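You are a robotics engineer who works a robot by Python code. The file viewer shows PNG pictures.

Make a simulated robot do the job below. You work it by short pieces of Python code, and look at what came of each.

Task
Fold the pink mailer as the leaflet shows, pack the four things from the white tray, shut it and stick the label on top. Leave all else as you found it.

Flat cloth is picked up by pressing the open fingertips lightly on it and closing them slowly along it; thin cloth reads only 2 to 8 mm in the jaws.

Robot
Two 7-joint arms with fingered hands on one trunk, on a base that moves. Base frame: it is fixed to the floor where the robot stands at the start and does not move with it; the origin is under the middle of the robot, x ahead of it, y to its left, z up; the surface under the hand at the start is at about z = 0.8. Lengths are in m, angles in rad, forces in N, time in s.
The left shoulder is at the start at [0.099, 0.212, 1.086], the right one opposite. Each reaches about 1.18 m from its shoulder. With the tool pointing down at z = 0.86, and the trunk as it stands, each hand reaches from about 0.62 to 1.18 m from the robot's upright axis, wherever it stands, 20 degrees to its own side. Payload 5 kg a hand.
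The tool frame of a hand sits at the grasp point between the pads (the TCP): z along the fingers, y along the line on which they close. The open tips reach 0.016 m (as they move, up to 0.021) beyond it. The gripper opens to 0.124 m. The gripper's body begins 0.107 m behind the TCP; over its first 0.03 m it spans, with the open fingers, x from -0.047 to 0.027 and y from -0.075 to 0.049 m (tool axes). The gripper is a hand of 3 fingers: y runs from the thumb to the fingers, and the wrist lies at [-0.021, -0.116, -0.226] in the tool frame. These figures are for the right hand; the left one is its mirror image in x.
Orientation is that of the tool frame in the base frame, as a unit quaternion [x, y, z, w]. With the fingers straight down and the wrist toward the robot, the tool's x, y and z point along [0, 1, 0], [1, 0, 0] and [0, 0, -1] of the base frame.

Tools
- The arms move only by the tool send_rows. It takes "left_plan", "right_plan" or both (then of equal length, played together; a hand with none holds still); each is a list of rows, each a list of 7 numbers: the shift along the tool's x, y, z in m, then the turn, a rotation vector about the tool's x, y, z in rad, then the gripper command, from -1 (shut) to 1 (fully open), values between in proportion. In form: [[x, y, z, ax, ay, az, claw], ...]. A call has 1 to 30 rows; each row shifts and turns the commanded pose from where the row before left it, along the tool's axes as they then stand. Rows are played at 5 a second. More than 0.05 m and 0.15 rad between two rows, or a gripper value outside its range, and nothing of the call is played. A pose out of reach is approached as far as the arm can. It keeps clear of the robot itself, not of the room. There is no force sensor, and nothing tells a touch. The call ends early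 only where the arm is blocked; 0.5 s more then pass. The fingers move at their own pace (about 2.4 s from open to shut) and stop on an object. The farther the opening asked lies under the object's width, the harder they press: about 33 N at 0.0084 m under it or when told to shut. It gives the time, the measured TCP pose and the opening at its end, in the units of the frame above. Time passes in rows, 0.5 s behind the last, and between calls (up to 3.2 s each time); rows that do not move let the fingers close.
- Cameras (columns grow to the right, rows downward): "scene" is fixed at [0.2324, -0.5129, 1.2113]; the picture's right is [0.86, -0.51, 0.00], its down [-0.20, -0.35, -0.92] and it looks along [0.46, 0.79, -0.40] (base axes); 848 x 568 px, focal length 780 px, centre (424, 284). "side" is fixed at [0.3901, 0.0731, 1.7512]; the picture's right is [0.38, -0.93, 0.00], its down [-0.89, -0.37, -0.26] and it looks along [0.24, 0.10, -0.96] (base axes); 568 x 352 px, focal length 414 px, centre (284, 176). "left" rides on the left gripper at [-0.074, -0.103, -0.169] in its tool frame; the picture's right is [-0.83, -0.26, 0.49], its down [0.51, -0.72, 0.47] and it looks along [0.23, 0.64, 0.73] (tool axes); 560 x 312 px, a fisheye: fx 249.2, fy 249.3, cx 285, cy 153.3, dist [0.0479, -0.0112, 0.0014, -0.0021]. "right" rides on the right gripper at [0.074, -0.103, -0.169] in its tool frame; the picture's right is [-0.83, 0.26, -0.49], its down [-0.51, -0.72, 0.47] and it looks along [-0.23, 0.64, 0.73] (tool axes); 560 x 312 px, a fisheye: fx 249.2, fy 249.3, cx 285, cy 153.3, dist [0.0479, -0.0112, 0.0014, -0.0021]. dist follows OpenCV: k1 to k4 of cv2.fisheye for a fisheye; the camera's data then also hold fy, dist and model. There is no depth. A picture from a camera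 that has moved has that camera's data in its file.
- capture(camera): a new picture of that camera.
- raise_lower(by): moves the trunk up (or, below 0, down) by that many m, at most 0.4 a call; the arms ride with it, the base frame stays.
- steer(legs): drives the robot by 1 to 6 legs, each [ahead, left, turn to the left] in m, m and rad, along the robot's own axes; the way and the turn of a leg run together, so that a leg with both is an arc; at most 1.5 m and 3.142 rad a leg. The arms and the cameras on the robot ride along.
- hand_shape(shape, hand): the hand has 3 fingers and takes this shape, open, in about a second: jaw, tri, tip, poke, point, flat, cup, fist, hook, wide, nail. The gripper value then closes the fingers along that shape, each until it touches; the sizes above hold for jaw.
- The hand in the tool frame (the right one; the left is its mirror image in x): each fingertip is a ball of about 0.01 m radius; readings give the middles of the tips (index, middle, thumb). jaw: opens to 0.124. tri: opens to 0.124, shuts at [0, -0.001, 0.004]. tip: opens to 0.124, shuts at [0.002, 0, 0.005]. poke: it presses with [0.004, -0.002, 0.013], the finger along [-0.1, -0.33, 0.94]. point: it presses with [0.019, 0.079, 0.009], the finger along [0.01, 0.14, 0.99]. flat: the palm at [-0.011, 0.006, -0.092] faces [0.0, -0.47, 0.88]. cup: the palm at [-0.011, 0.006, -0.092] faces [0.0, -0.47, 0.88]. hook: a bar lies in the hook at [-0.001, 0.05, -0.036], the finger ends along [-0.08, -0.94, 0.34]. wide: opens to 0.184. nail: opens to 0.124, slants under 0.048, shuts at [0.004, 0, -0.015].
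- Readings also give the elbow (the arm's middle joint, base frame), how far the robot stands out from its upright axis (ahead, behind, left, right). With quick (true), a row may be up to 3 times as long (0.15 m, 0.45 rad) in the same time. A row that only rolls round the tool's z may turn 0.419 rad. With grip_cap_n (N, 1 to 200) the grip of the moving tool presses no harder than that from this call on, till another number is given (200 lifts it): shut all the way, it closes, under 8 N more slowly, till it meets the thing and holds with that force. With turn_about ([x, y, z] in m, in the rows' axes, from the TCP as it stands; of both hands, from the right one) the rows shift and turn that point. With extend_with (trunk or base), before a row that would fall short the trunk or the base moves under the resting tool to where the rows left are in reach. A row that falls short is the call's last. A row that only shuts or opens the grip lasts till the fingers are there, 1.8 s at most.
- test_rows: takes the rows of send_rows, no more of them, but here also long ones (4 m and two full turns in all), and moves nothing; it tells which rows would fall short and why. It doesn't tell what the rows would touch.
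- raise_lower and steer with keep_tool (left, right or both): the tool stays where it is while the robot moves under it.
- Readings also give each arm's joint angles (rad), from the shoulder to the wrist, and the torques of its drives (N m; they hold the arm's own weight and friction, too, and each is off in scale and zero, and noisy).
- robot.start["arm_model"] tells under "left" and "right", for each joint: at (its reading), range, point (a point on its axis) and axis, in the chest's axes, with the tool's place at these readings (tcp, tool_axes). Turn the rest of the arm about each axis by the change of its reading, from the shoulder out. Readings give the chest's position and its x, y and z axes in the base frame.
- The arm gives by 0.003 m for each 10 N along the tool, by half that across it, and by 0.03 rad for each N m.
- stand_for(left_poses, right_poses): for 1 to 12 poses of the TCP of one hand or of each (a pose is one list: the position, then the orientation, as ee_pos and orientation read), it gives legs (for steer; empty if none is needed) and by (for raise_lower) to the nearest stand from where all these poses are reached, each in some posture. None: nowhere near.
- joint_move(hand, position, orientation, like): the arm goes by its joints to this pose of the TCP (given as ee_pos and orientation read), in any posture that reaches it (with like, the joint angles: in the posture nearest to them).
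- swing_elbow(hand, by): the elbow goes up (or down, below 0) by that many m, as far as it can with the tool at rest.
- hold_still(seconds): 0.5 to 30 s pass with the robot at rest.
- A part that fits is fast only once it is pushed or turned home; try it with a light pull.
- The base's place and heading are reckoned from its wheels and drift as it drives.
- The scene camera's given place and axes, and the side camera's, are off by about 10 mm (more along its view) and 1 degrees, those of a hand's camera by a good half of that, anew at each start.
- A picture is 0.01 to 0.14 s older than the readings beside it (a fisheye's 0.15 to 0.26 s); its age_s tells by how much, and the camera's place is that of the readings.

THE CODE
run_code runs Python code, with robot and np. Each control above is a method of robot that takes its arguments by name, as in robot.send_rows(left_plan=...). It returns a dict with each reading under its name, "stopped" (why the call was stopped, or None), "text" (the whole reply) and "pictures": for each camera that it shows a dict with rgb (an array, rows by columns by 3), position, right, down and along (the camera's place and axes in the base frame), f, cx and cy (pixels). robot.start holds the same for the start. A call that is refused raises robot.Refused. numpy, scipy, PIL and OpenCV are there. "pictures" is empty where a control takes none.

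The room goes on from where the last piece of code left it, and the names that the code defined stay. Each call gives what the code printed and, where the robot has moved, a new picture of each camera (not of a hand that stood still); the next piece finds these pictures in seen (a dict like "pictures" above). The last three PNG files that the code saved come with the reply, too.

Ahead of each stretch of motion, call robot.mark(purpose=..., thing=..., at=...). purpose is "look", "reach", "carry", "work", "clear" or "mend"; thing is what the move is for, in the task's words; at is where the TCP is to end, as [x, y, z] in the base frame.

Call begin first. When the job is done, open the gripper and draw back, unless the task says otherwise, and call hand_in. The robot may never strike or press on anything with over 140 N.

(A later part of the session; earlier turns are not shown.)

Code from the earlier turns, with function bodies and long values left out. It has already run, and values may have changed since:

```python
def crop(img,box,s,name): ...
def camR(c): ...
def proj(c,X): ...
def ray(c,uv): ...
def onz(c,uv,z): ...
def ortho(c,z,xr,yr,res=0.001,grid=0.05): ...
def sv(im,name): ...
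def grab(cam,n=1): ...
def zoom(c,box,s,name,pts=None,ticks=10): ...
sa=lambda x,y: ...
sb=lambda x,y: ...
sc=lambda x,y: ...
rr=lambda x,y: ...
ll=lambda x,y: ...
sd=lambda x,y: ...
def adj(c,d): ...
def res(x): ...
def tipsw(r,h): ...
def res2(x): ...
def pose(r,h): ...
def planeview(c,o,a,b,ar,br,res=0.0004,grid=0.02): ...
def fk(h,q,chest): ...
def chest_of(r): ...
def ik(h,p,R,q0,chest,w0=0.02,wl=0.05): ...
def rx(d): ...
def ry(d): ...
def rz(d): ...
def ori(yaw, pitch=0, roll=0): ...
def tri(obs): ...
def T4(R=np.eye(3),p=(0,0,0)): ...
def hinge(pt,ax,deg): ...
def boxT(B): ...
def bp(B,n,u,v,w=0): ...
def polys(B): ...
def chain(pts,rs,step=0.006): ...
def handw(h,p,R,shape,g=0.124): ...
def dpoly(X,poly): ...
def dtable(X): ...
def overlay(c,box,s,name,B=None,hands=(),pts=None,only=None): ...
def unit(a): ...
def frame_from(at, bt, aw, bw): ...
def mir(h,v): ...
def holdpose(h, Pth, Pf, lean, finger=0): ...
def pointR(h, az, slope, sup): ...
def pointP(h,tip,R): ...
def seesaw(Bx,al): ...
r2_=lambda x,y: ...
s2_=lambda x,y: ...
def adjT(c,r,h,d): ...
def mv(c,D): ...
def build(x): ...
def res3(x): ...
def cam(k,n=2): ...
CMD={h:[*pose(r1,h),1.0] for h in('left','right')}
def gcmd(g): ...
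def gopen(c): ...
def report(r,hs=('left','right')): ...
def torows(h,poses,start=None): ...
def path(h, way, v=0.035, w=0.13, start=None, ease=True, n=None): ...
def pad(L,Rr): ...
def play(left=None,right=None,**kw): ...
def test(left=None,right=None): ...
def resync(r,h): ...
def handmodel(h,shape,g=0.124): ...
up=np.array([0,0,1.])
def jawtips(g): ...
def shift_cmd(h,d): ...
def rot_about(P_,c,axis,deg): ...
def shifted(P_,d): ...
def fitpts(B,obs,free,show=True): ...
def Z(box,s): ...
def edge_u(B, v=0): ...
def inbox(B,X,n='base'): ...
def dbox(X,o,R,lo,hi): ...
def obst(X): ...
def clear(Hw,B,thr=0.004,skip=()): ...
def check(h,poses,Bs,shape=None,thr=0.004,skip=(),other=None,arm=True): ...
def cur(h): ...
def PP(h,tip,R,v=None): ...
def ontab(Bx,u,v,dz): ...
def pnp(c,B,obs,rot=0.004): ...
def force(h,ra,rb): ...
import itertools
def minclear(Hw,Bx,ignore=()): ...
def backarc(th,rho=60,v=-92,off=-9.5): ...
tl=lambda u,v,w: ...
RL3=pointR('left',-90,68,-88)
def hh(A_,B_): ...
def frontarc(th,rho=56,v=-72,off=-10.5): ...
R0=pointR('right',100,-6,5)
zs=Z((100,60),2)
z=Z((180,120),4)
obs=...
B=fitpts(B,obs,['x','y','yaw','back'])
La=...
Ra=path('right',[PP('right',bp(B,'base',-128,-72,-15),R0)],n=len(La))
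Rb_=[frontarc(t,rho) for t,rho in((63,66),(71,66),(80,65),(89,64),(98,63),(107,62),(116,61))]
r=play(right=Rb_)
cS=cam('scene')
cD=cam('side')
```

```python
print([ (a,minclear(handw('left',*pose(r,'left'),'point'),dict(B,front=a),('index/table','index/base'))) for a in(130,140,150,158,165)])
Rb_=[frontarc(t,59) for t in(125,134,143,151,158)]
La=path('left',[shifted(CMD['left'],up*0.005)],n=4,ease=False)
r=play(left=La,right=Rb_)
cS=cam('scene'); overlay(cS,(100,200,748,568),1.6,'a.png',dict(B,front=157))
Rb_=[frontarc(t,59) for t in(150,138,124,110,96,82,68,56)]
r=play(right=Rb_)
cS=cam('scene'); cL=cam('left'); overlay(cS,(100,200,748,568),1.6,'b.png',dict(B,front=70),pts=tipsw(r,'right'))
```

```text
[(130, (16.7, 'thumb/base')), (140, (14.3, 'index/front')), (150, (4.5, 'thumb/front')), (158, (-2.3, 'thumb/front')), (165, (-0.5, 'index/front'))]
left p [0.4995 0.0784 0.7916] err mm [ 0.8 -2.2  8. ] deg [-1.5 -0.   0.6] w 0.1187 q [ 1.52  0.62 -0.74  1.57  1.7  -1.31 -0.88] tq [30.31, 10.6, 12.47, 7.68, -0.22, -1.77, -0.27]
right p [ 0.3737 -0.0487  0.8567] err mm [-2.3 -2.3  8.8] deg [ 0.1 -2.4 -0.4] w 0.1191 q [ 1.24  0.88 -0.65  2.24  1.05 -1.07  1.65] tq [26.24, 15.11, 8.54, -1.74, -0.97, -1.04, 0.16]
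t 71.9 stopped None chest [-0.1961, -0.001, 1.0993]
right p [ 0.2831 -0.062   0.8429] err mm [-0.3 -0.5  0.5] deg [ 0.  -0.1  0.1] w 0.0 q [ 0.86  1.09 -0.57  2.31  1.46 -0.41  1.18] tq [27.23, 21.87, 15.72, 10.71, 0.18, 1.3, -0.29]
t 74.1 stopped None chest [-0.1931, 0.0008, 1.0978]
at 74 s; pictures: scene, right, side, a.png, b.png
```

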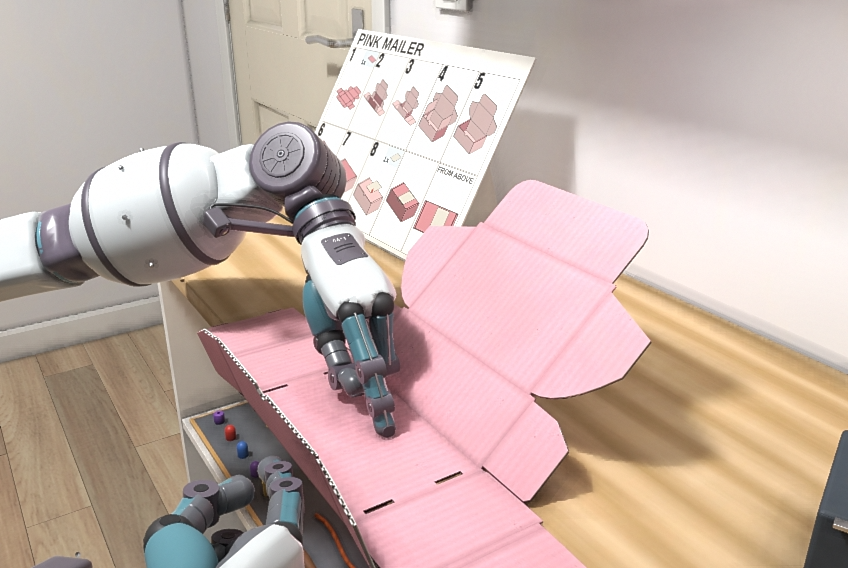

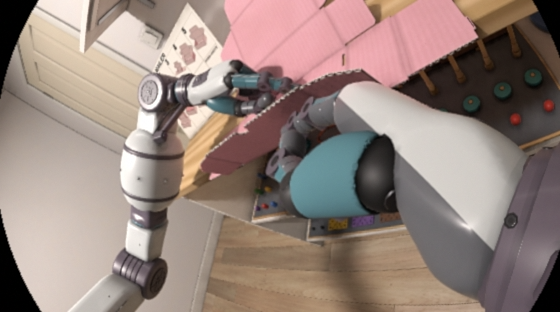

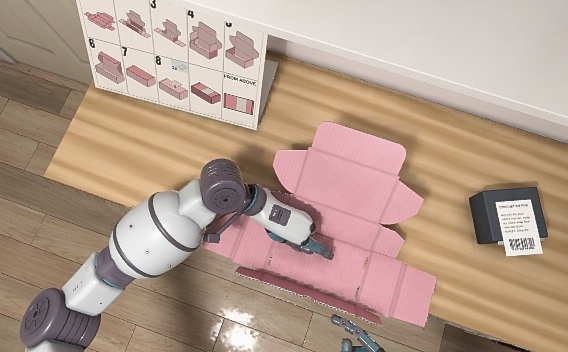

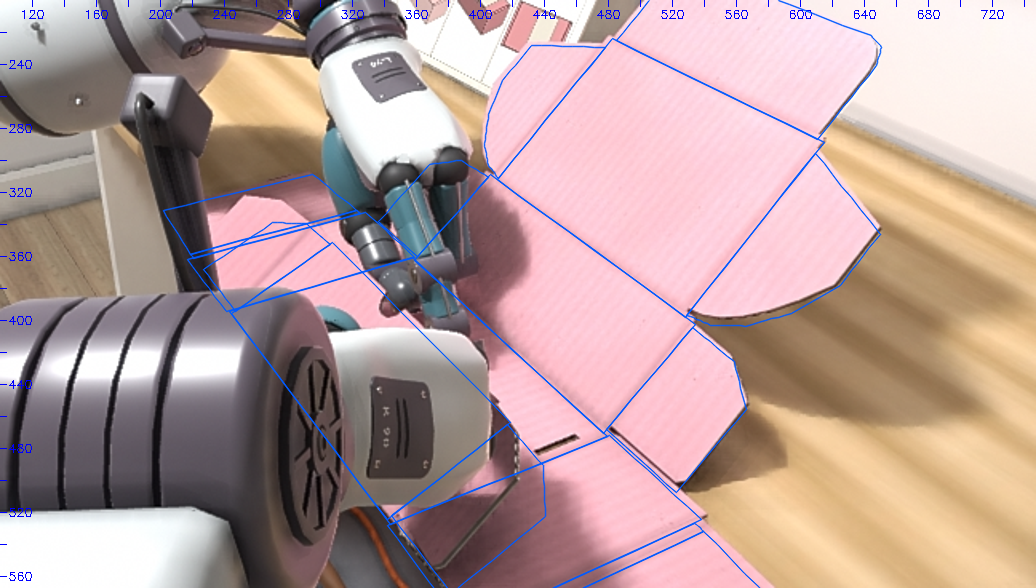

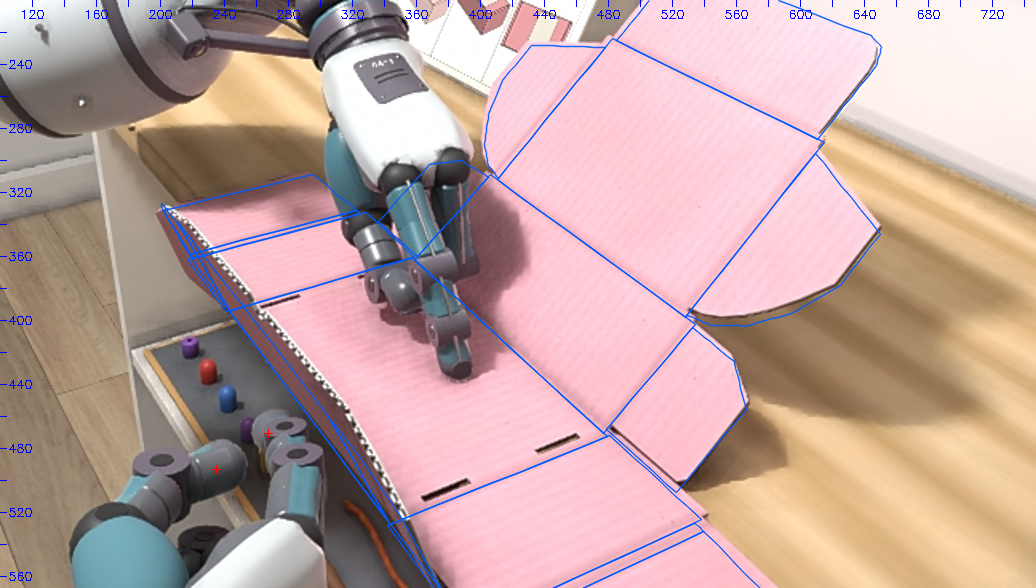

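```python
cD=cam('side'); zs=Z((100,200),1.6)
B=fitpts(dict(B,front=78),[(cS,'front',(-134.5,-105),zs(406,519)),(cS,'efL',(-116,162.2),zs(165,206)),(cS,'base',(-32.3,-102),zs(446,489)),(cS,'base',(32.3,-102),zs(557,443)),(cS,'base',(-32.3,102),zs(279,301)),(cS,'flR',(224,-160.5),zs(879,230))],['x','y','yaw','front'])
overlay(cD,(190,170,470,352),3.5,'a.png',B)
Lh=handw('left',*pose(r,'left'),'point')
def earB(e,ph):
    if e[1]=='f': return dict(B,front=np.interp(ph,[0,15,45,70,90,135],[80,88,88,84,79,72]),**{e:ph})
    return dict(B,back=np.interp(ph,[0,15,45,70,90,135],[40,52,52,46,40,30]),**{e:ph})
def earP(e,ph,R,s=42,hh_=32,off=-10.5):
    sg=1 if e[2]=='L' else -1; h='left' if sg>0 else 'right'
    return PP(h,bp(earB(e,ph),e,(61.3+hh_)*(-1 if e[1]=='f' else 1),sg*(105+s),off),R)
for e,hh_ in(('efR',32),('ebR',42)):
  out=[]
  for az,sl,sup in itertools.product((85,100,115),(15,25,35),(15,35,55)):
    R=pointR('right',az,sl,sup); ms=[]
    for ph in(0,30,60,90,115,135):
        Bx=earB(e,ph); Bx['efR']=Bx.get('efR',78) if e=='ebR' else ph
        P_=earP(e,ph,R,hh_=hh_); ms.append(minclear(handw('right',P_[0],R,'point'),Bx,('index/'+e,)))
    out.append((min(ms),az,sl,sup))
  print(e,sorted(out,reverse=True)[:5])
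```

```text
{'x': 0.4631, 'y': 0.0102, 'yaw': 6.6, 'front': 67.0} res [55.  20.4 21.6 16.9 12.7 11.6]
efR [((20.2, 'thumb/efR'), 115, 15, 35), ((16.7, 'thumb/efR'), 115, 25, 35), ((15.7, 'thumb/efR'), 115, 25, 15), ((15.2, 'thumb/efR'), 115, 25, 55), ((15.1, 'thumb/efR'), 115, 35, 55)]
ebR [((9.5, 'index/table'), 115, 35, 55), ((9.5, 'index/table'), 115, 35, 35), ((9.5, 'index/table'), 115, 35, 15), ((9.5, 'index/table'), 115, 25, 55), ((9.5, 'index/table'), 115, 25, 35)]
at 74 s; pictures: a.png
```

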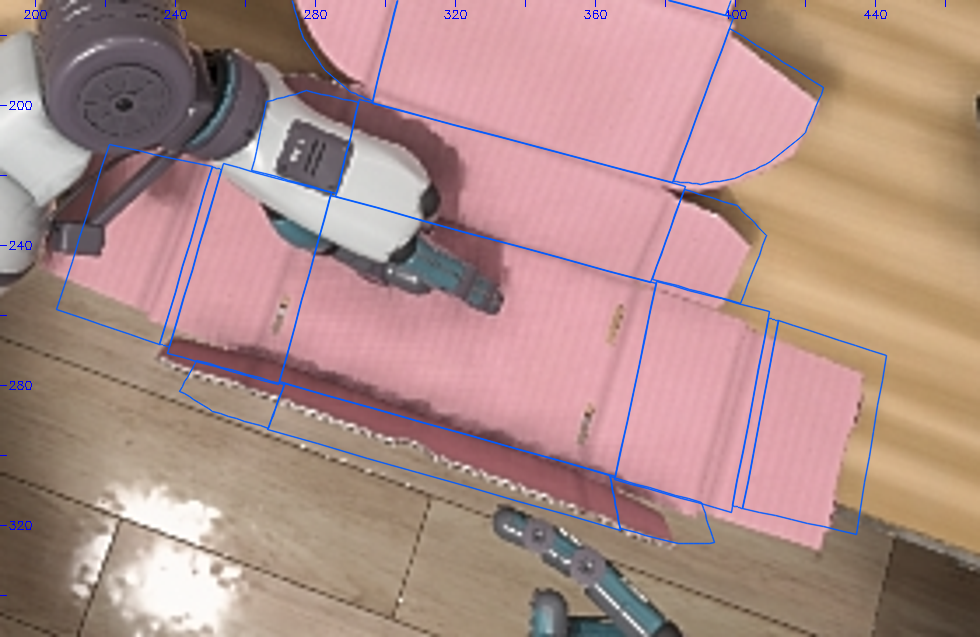

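```python
z=Z((190,170),3.5)
B=fitpts(dict(B,front=78),[(cS,'efR',(-116,-162.2),zs(406,519)),(cS,'efL',(-116,162.2),zs(165,206)),(cS,'base',(-32.3,-102),zs(446,489)),(cS,'base',(32.3,-102),zs(557,443)),(cS,'base',(-32.3,102),zs(279,301)),(cS,'flR',(224,-160.5),zs(879,230)),
(cD,'efL',(-116,162.2),z(158,361)),(cD,'efR',(-116,-162.2),z(675,545)),(cD,'inR',(55.5,-258.5),z(864,374)),(cD,'inR',(-55.5,-258.5),z(821,549))],['x','y','yaw','front'])
RE=pointR('right',105,22,35); RE2=pointR('right',105,20,45)
phs=[-14,5,20,36,52,68,84,100,114,126,137]
F1=[earP('efR',p_,RE) for p_ in phs]
Ra=path('right',[PP('right',bp(B,'base',-100,-135,42),RE),F1[0]])
back1=path('right',[earP('efR',100,RE,off=-13),PP('right',bp(B,'base',-22,-150,45),RE),PP('right',bp(B,'base',30,-195,42),RE2),PP('right',bp(B,'base',100,-192,16),RE2),PP('right',bp(B,'base',101,-147,13),RE2,0.025)],start=F1[-1])
F2=[earP('ebR',p_,RE2,hh_=44) for p_ in phs[1:]]
check('right',Ra,B,other=Lh); check('right',F1,[earB('efR',p_) for p_ in phs],other=Lh); check('right',back1,dict(B,efR=78),other=Lh); check('right',F2,[dict(earB('ebR',p_),efR=78) for p_ in phs[1:]],other=Lh)
print(np.abs(np.array(torows('right',Ra+F1+back1+F2))).max(0))
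```

```text
{'x': 0.4656, 'y': 0.027, 'yaw': 2.1, 'front': 68.2} res [1.4 3.3 1.3 1.3 1.2 1.9 3.5 1.  0.8 1.4]
right 6 {'index/efR': (-4.6, 5)}
   q range [ 0.89  1.12 -0.57  2.15  1.51 -0.96  1.19] [ 1.14  1.17 -0.55  2.3   1.8  -0.47  1.26]
right 11 {'index/efR': (-9.2, 0)}
   q range [ 1.13  0.96 -0.66  2.02  1.65 -1.06  1.22] [ 1.3   1.15 -0.56  2.15  1.8  -0.97  1.37]
right 9 {'index/efR': (-11.1, 0), 'index/ebR': (-1.0, 8), 'index/table': (3.5, 8)}
   q range [ 1.28  0.81 -0.72  1.58  1.7  -1.27  1.19] [ 1.48  1.03 -0.61  2.05  1.85 -1.04  1.32]
right 10 {'index/ebR': (-3.2, 0)}
   q range [ 1.48  0.77 -0.75  1.63  1.7  -1.26  1.26] [ 1.53  0.85 -0.69  1.75  1.77 -1.22  1.42]
[0.0131 0.0318 0.0331 0.034  0.0489 0.0894 1.    ]
at 74 s; pictures: none, as the robot has not moved
```

```python
def earB(e,ph):
    if e[1]=='f': return dict(B,front=np.interp(ph,[0,15,45,70,90,135],[68,76,78,74,68,61]),**{e:ph})
    return dict(B,back=np.interp(ph,[0,15,45,70,90,135],[39,48,50,46,40,31]),**{e:ph})
phs=[-8,8,24,40,56,72,88,103,116,127,136]
F1=[earP('efR',p_,RE,hh_=34) for p_ in phs]
Ra=path('right',[PP('right',bp(B,'base',-104,-132,34),RE),F1[0]])
check('right',Ra,B,arm=False)
robot.mark(purpose='work',thing='front right ear of the pink mailer',at=F1[-1][0].tolist())
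r=play(right=Ra[:-1]+F1)
cD=cam('side'); cL=cam('left'); Bx=earB('efR',134)
im1=overlay(cD,(290,220,450,340),4,None,Bx); im2=overlay(cL,(240,0,400,120),4,None,Bx); sv(np.hstack([im1,im2]),'a.png')
```

```text
right 6 {'index/efR': (-1.1, 5)}
right p [ 0.3525 -0.0754  0.8801] err mm [ 1.  -0.2  0.6] deg [-0.2 -0.2 -0.2] w 0.0 q [ 1.3   0.98 -0.66  2.1   1.65 -1.03  1.39] tq [38.92, 16.82, 17.91, 7.45, 0.61, 1.27, -0.25]
t 78.0 stopped None chest [-0.1937, 0.0005, 1.0977]
at 78 s; pictures: scene, right, left, side, a.png
```

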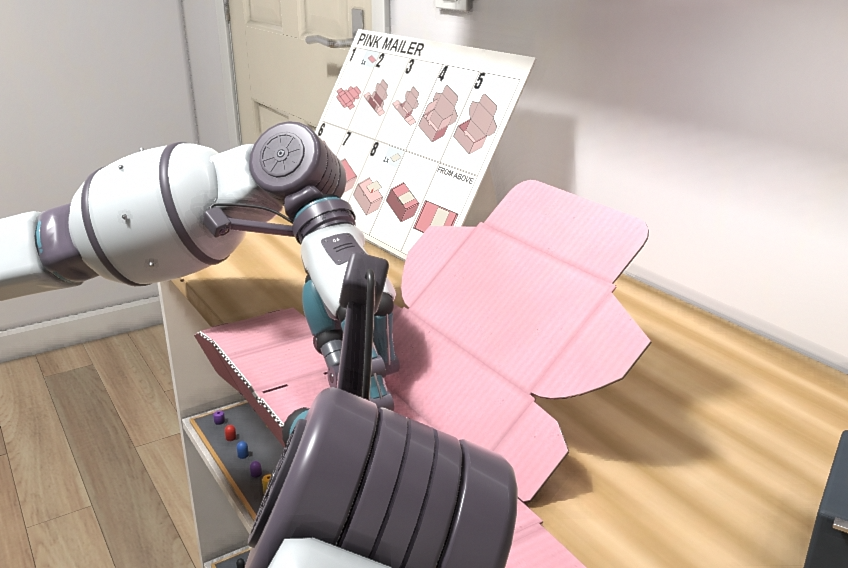

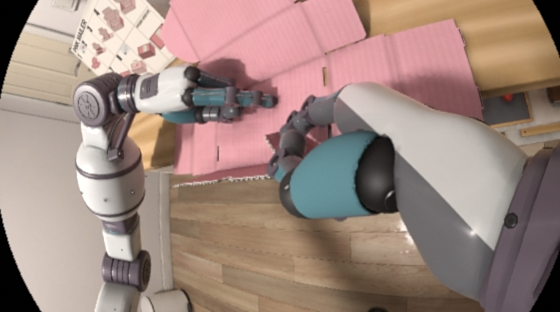

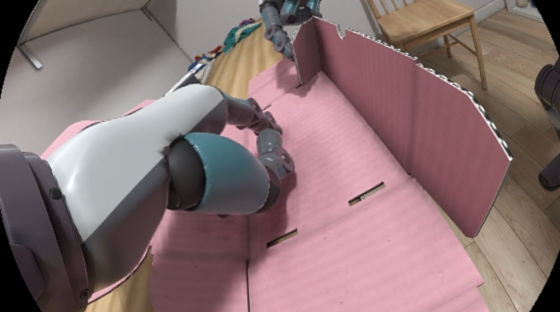

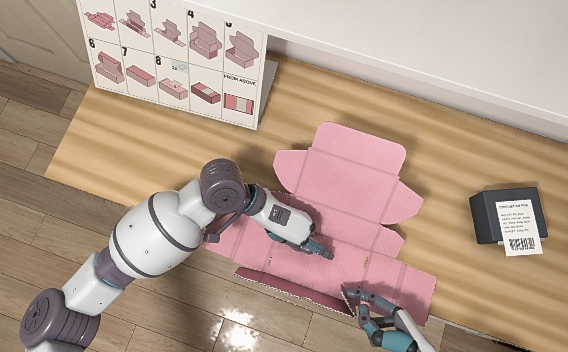

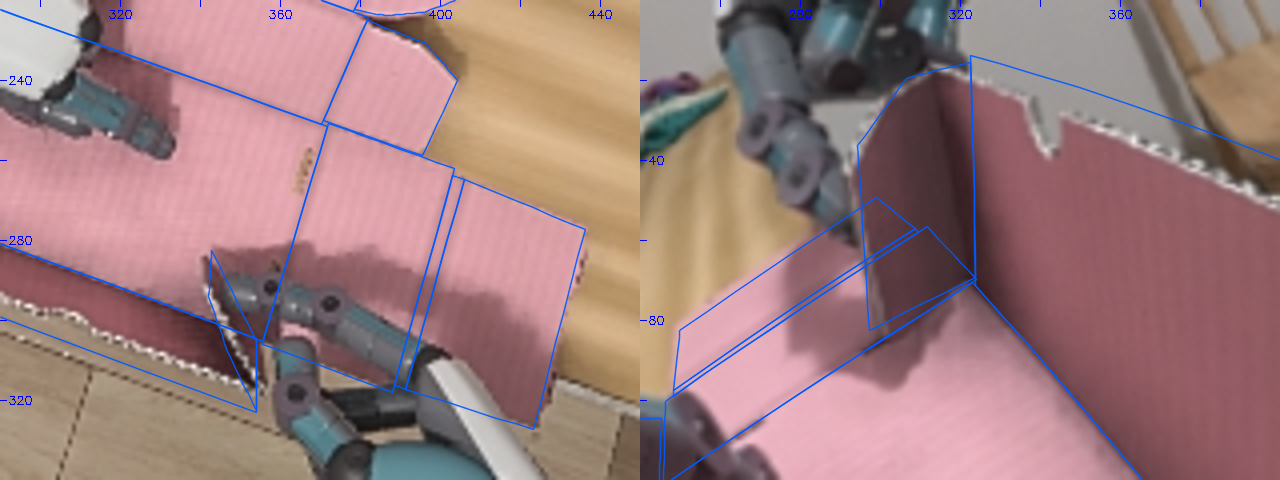

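```python
ra=r
def earP2(e,ph,th,R,s=42,hh_=34,off=-10.5):
    sg=1 if e[2]=='L' else -1; h='left' if sg>0 else 'right'; Bx=dict(B,**{('front' if e[1]=='f' else 'back'):th,e:ph})
    return PP(h,bp(Bx,e,(61.3+hh_)*(-1 if e[1]=='f' else 1),sg*(105+s),off),R),Bx
Q=[earP2('efR',p_,t,pointR('right',az,22,35)) for p_,t,az in((146,62,110),(154,61,116),(162,60,122))]
check('right',[q[0] for q in Q],[q[1] for q in Q],arm=False)
r=play(right=[q[0] for q in Q]); print(force('right',ra,r),r['right_fingertips'][0])
cD=cam('side'); cL=cam('left'); Bx=Q[-1][1]
im1=overlay(cD,(290,232,450,352),4,None,Bx); im2=overlay(cL,(240,0,400,120),4,None,Bx); sv(np.hstack([im1,im2]),'a.png')
```

```text
right 3 {'index/efR': (-1.0, 0)}
right p [ 0.3475 -0.0835  0.8716] err mm [ 0.7 -1.5 -1.2] deg [ 0.3 -0.2 -0.1] w 0.0 q [ 1.36  0.88 -0.68  1.93  1.86 -1.26  1.04] tq [45.45, 14.02, 16.95, 8.02, 0.69, 0.89, -0.14]
t 79.1 stopped None chest [-0.1935, 0.0005, 1.0976]
[ 1.   0.3 -0.3] [0.0193, 0.0784, 0.0001]
at 79 s; pictures: scene, right, left, side, a.png
```

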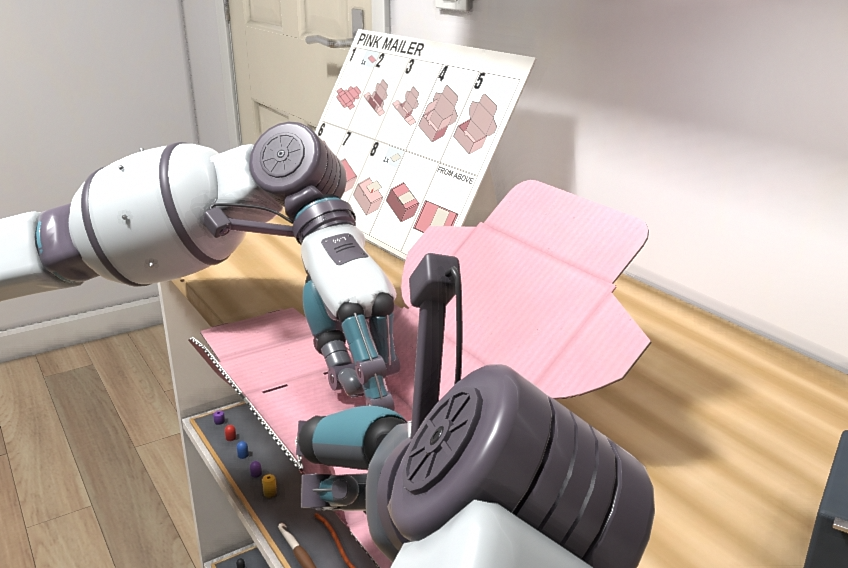

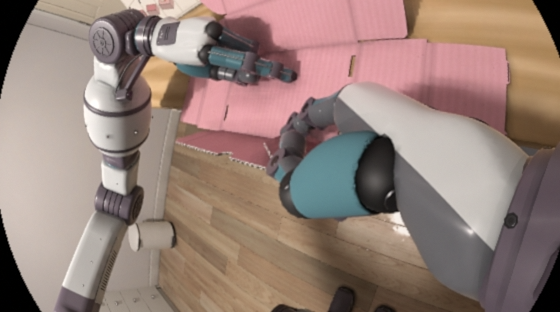

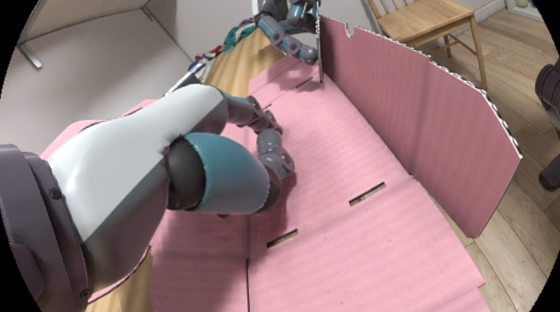

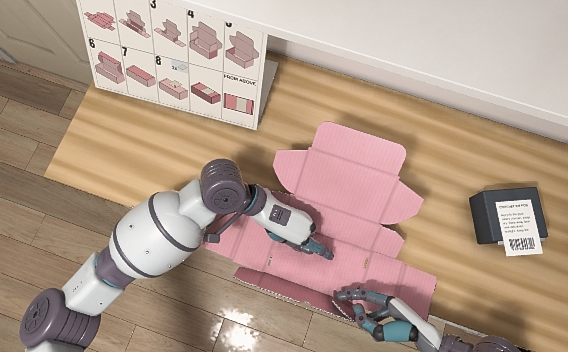

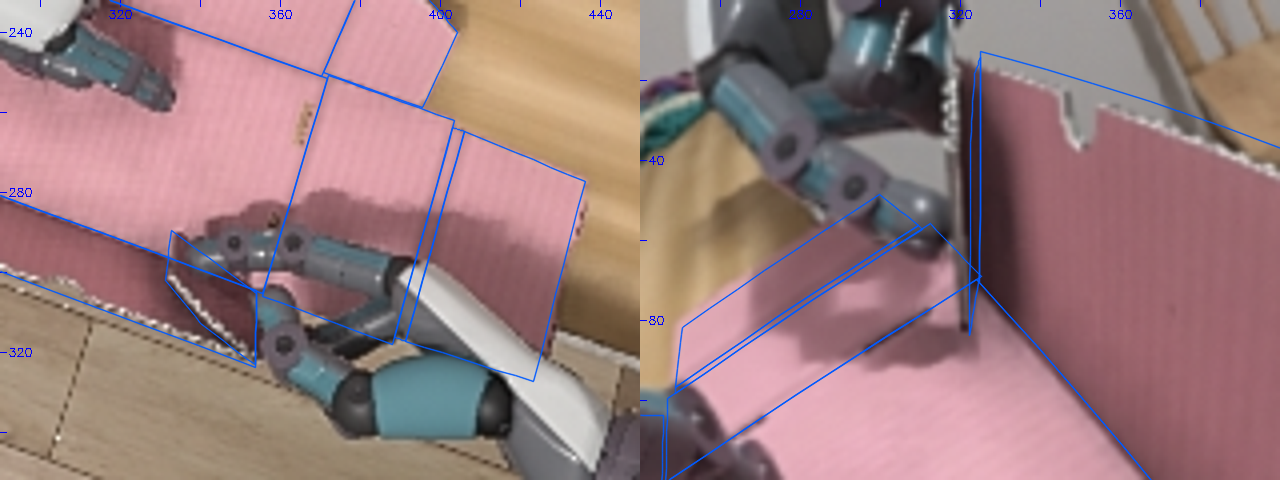

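```python
back1=path('right',[earP2('efR',135,65,RE,off=-12)[0]+(0.02,),earP2('efR',100,68,RE,off=-13)[0]+(0.025,),PP('right',bp(B,'base',-22,-155,45),RE),PP('right',bp(B,'base',30,-195,42),RE2),PP('right',bp(B,'base',102,-190,16),RE2),PP('right',bp(B,'base',103,-149,13),RE2,0.025)])
check('right',back1[3:],dict(B,efR=80),arm=False)
robot.mark(purpose='reach',thing='back right ear of the pink mailer',at=back1[-1][0].tolist())
r=play(right=back1)
cD=cam('side'); cL=cam('left'); Bx=dict(B,efR=85)
im1=overlay(cD,(290,222,450,342),4,None,Bx); im2=overlay(cL,(240,0,400,120),4,None,Bx); sv(np.hstack([im1,im2]),'a.png')
```

```text
right 9 {'index/efR': (-9.2, 0), 'index/ebR': (0.7, 8), 'index/table': (3.5, 8)}
right p [ 0.509  -0.1321  0.8567] err mm [ 1.4 -0.1  0.2] deg [ 0.   0.2 -0.1] w 0.0 q [ 1.48  0.8  -0.71  1.6   1.76 -1.25  1.24] tq [52.78, 14.5, 19.33, 8.89, 0.68, 1.02, -0.3]
t 82.2 stopped None chest [-0.1936, 0.0005, 1.0977]
at 82 s; pictures: scene, right, left, side, a.png
```

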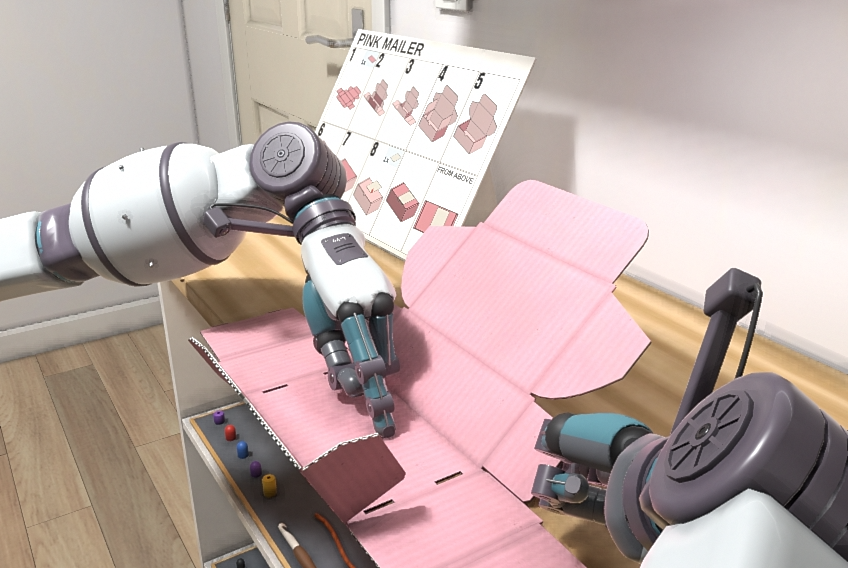

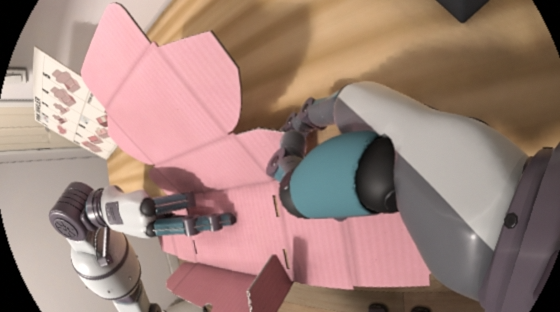

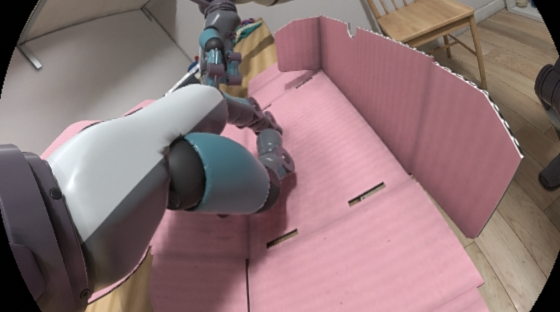

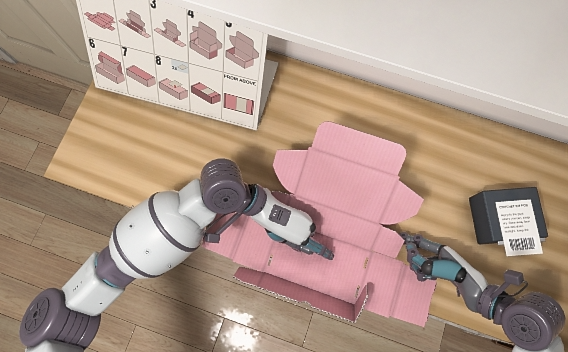

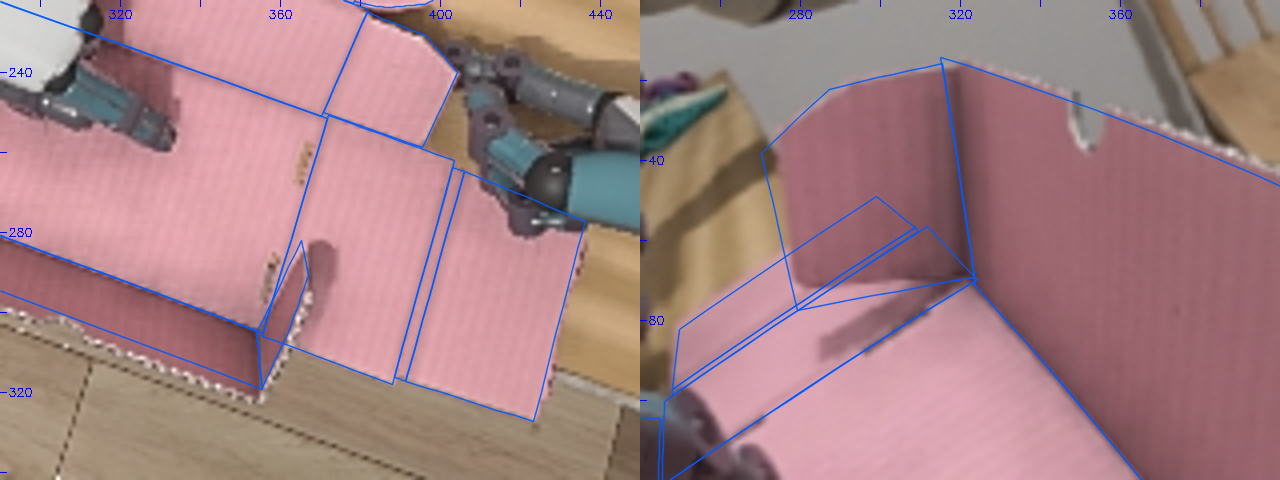

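```python
B['front']=62; B['efR']=85
phs=[8,24,40,56,72,88,104,120,135,148,160,172]
ths=np.interp(phs,[0,15,45,70,90,135,172],[39,46,49,46,41,32,25])
Q=[earP2('ebR',p_,t,pointR('right',np.interp(p_,[90,170],[105,98]),np.interp(p_,[90,170],[20,26]),45),hh_=43) for p_,t in zip(phs,ths)]
check('right',[q[0] for q in Q],[q[1] for q in Q],other=Lh)
robot.mark(purpose='work',thing='back right ear of the pink mailer',at=Q[-1][0][0].tolist())
r=play(right=[q[0] for q in Q])
cD=cam('side'); cS=cam('scene'); Bx=Q[-1][1]
im1=overlay(cD,(290,182,450,302),4,None,Bx); im2=overlay(cS,(380,320,620,500),8/3,None,Bx); sv(np.hstack([im1,im2]),'a.png')
```

```text
right 12 {'index/ebR': (-2.4, 0)}
   q range [ 1.48  0.75 -0.82  1.63  1.49 -1.25  1.27] [ 1.56  0.85 -0.7   1.8   1.77 -1.18  1.63]
right p [ 0.4945 -0.0363  0.8757] err mm [ 1.4 -0.6 -0.1] deg [-0.1  0.1  0.1] w 0.1189 q [ 1.56  0.75 -0.83  1.79  1.49 -1.18  1.63] tq [52.9, 10.6, 18.21, 6.74, 0.15, 1.05, -0.17]
t 85.3 stopped None chest [-0.1943, 0.0005, 1.0987]
at 85 s; pictures: scene, right, side, a.png
```

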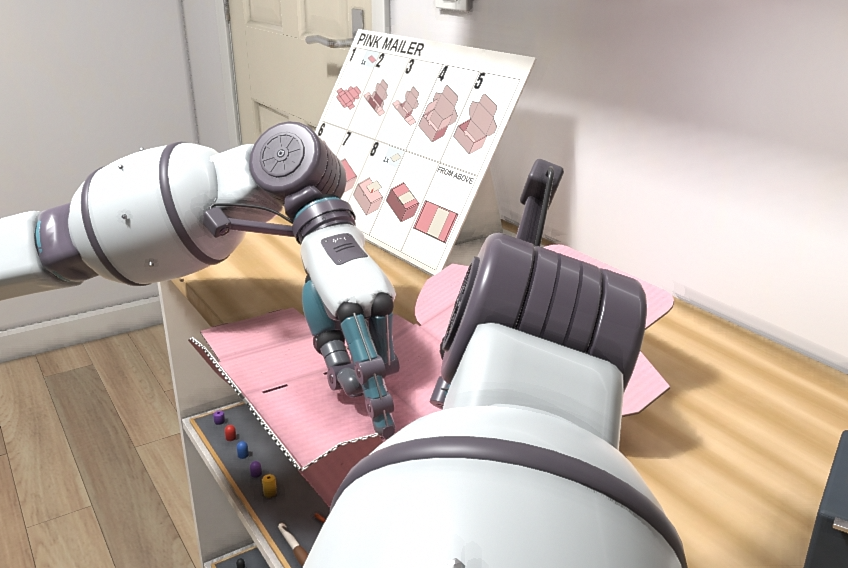

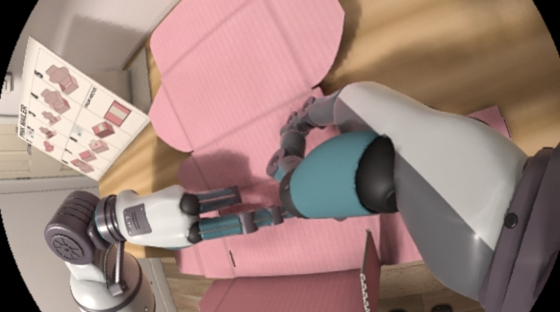

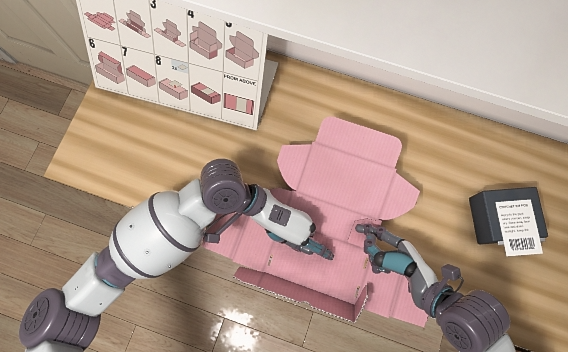

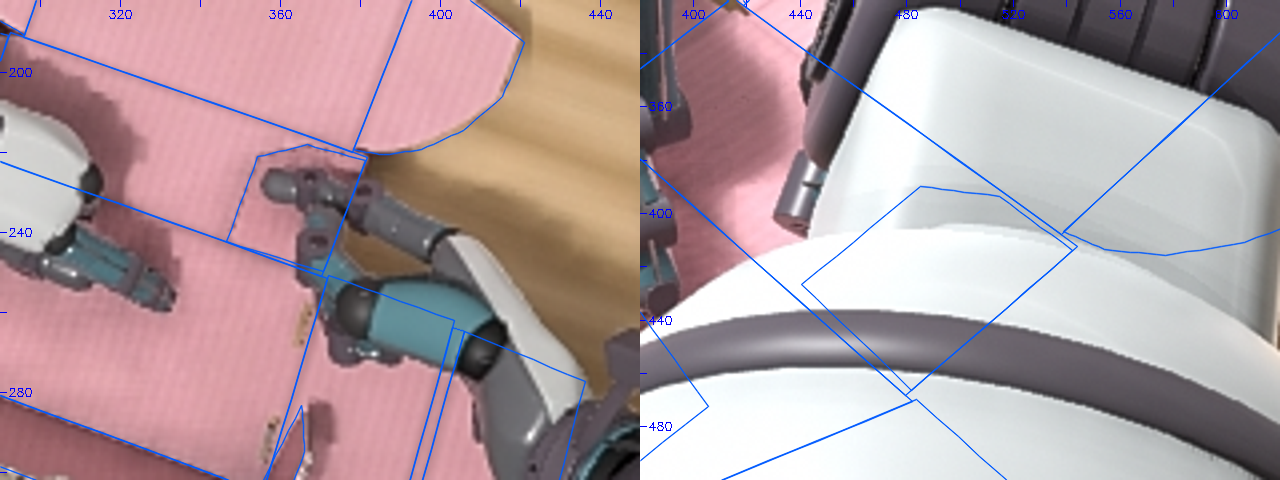

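```python
B.update(back=32,ebR=88)
def sideB(s,al,ga,Bx=None): return dict(Bx or B,**{'out'+s:al,'top'+s:ga/2,'in'+s:ga/2})
def sideP(s,al,ga,u,d,R,off=-10.5):
    sg=1 if s=='L' else -1; return PP('left' if sg>0 else 'right',bp(sideB(s,al,ga),'in'+s,u,sg*(188.5+d),off),R)
RS0=pointR('right',95,4,10); eu=edge_u(B,-240); print(eu)
u0=eu-15.5
Ra=path('right',[earP2('ebR',140,30,RE2,hh_=43,off=-12)[0]+(0.02,),earP2('ebR',100,32,RE2,hh_=43,off=-14)[0]+(0.025,),PP('right',bp(B,'base',55,-165,60),RE2),PP('right',bp(B,'base',u0-3,-283,25),RS0),PP('right',bp(B,'base',u0,-281,-15),RS0,0.025),PP('right',bp(B,'base',u0,-243,-15),RS0,0.025)])
SW=[(3,0),(10,2),(20,5),(31,6),(42,7),(53,8),(64,8),(75,8),(86,9),(95,12),(99,24),(100,38),(100,52),(100,66),(99,80),(98,94),(96,108),(94,120)]
def sweepR(i): 
    f=i/(len(SW)-1); return pointR('right',np.interp(f,[0,0.5,1],[95,95,92]),np.interp(f,[0,0.5,1],[4,14,42]),np.interp(f,[0,0.4,1],[10,15,50]))
S1=[sideP('R',al,ga,np.interp(i,[2,9],[u0,0]),np.interp(i,[0,9,17],[55,57,55]),sweepR(i)) for i,(al,ga) in enumerate(SW)]
La=path('left',[PP('left',bp(B,'base',20,-22,15),RL3,0.008),PP('left',bp(B,'base',3,12,15),RL3,0.02),PP('left',bp(B,'base',3,12,3.5),RL3,0.007)])
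Lh=handw('left',*PP('left',bp(B,'base',3,12,10),RL3)[:2],'point')
check('right',Ra[5:],B); check('right',S1,[sideB('R',*a) for a in SW],other=Lh,skip=()); print(clear(Lh,sideB('R',99,80),0.01),len(Ra),len(La))
print(np.abs(np.array(torows('right',Ra+S1))).max(0)); test(right=Ra); 
```

```text
-25.006363524560065
right 10 {'index/inR': (2.2, 9)}
   q range [ 0.62  0.82 -0.62  1.78  1.82 -1.21  0.35] [ 1.4   1.03 -0.01  1.86  2.19 -0.95  1.27]
right 18 {'index/inR': (-1.4, 0)}
   q range [ 0.65  0.6  -0.69  1.85  1.14 -1.67  0.53] [ 1.51  0.72  0.13  2.14  1.88 -1.14  2.07]
{'index/table': 0.5, 'index/base': -1.5} 15 7
[0.0304 0.0178 0.0246 0.0779 0.0445 0.1085 1.    ]
every row is in reach
right fingertips at the last pose, as now bent (base frame): [[0.435, -0.217, 0.787], [0.362, -0.307, 0.774], [0.403, -0.256, 0.8]]
at 85 s; pictures: scene, side
```

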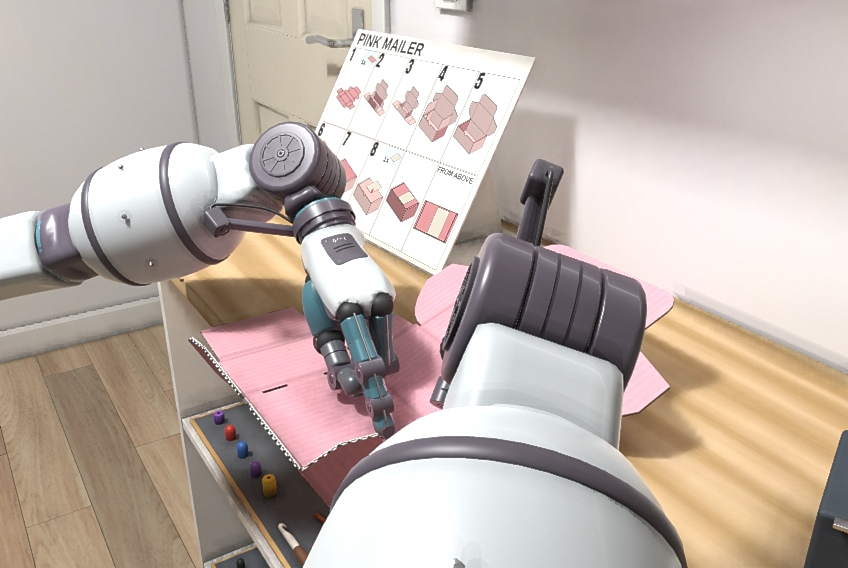

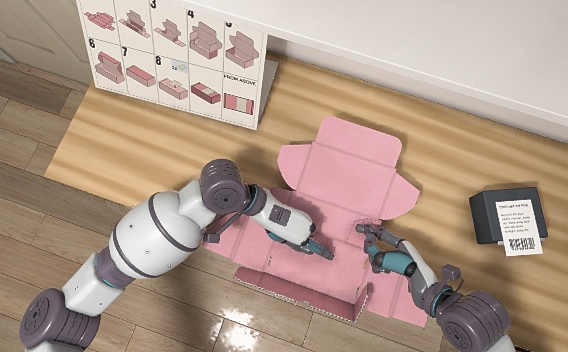

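```python
import inspect
cs=cam('scene'); cd=cam('side')
overlay(cs,(150,150,848,568),1.6,'a.png',B=B,hands=())
overlay(cd,(130,60,450,330),3.4,'b.png',B=B,hands=())
import dis
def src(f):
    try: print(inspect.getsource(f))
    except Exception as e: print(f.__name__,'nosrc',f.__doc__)
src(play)
```

```text
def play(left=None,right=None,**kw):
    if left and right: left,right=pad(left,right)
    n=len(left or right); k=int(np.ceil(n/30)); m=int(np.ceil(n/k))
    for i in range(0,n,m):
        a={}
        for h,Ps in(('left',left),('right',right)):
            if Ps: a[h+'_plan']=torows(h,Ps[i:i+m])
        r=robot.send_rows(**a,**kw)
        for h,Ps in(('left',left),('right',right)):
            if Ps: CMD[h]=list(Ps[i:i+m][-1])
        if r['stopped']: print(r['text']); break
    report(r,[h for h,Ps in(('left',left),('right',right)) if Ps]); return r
at 85 s; pictures: a.png, b.png
```

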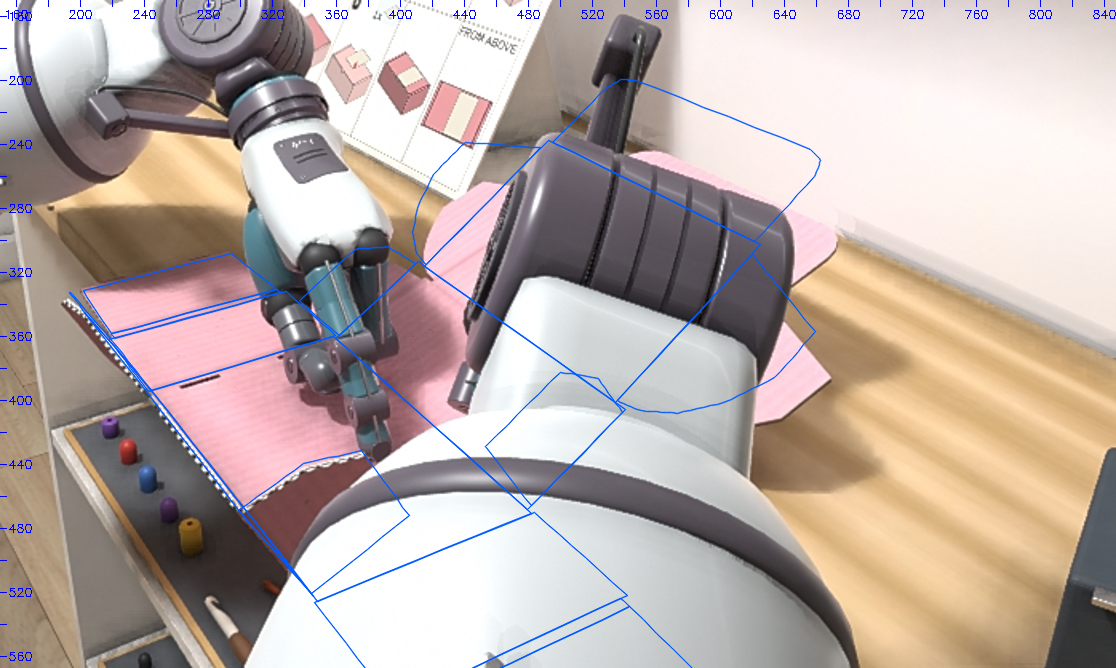

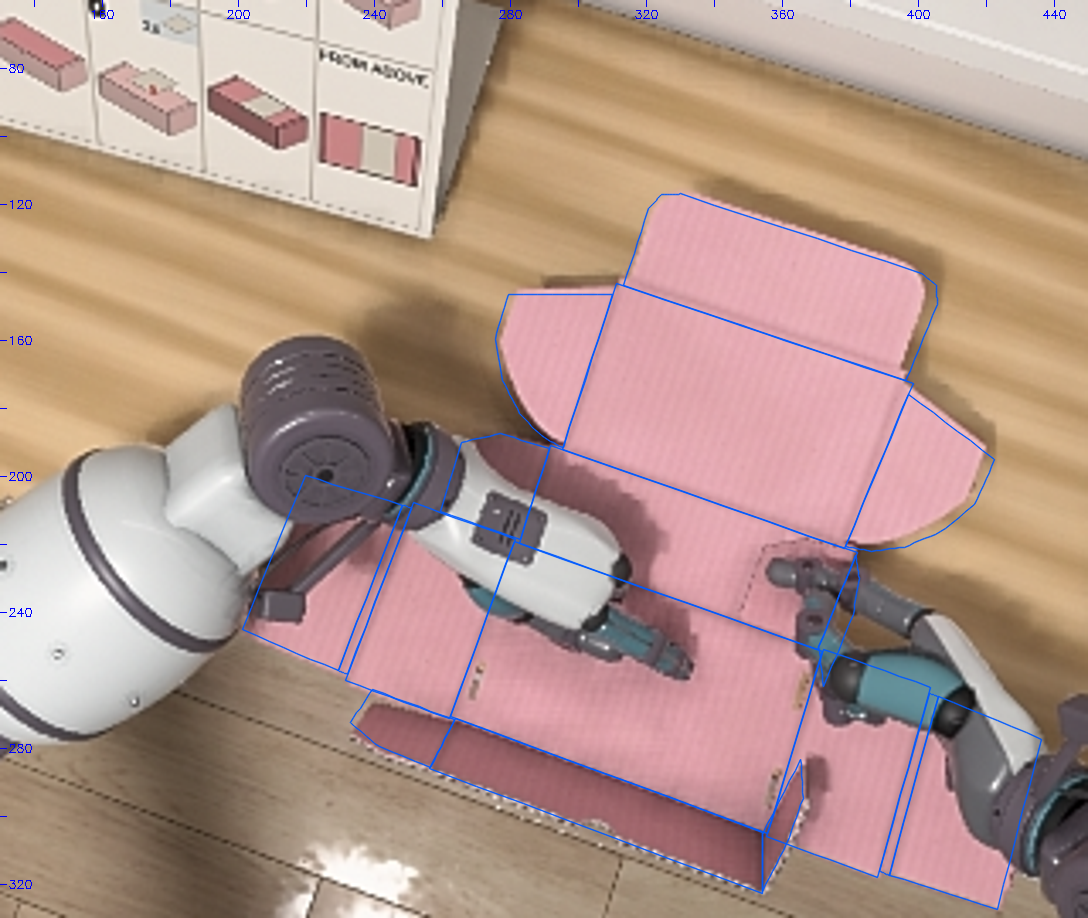

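```python
robot.mark(purpose='reach',thing='right side wall of the pink mailer',at=[float(x) for x in Ra[-1][0]])
L0=[tuple(CMD['left'])]*6+La
r=play(left=L0,right=Ra)
cs=cam('scene'); cd=cam('side')
overlay(cs,(150,150,848,568),1.6,'a.png',B=B,hands=())
overlay(cd,(130,60,450,350),3.2,'b.png',B=B,hands=())
print(inbox(B,tipsw(r,'left')[0]),inbox(B,tipsw(r,'right')[0]))
```

```text
left p [0.4848 0.1163 0.7905] err mm [0.6 1.5 4.4] deg [-0.8  0.   0. ] w 0.0 q [ 1.48  0.68 -0.7   1.61  1.73 -1.34 -0.91] tq [31.4, 9.62, 15.2, 7.7, 0.34, 0.0, -0.09]
right p [ 0.3571 -0.2357  0.7835] err mm [ 0.7 -0.4  1.4] deg [0.2 0.2 0.1] w 0.1189 q [ 0.65  0.93 -0.18  1.84  2.25 -0.86  0.3 ] tq [28.15, 27.59, 15.83, 11.84, 0.8, 0.22, -0.13]
t 88.7 stopped None chest [-0.194, -0.0009, 1.0983]
[ 3.7113 11.6474  8.6512] [ -41.1861 -243.4557  -14.3724]
at 89 s; pictures: scene, right, left, side, a.png, b.png
```

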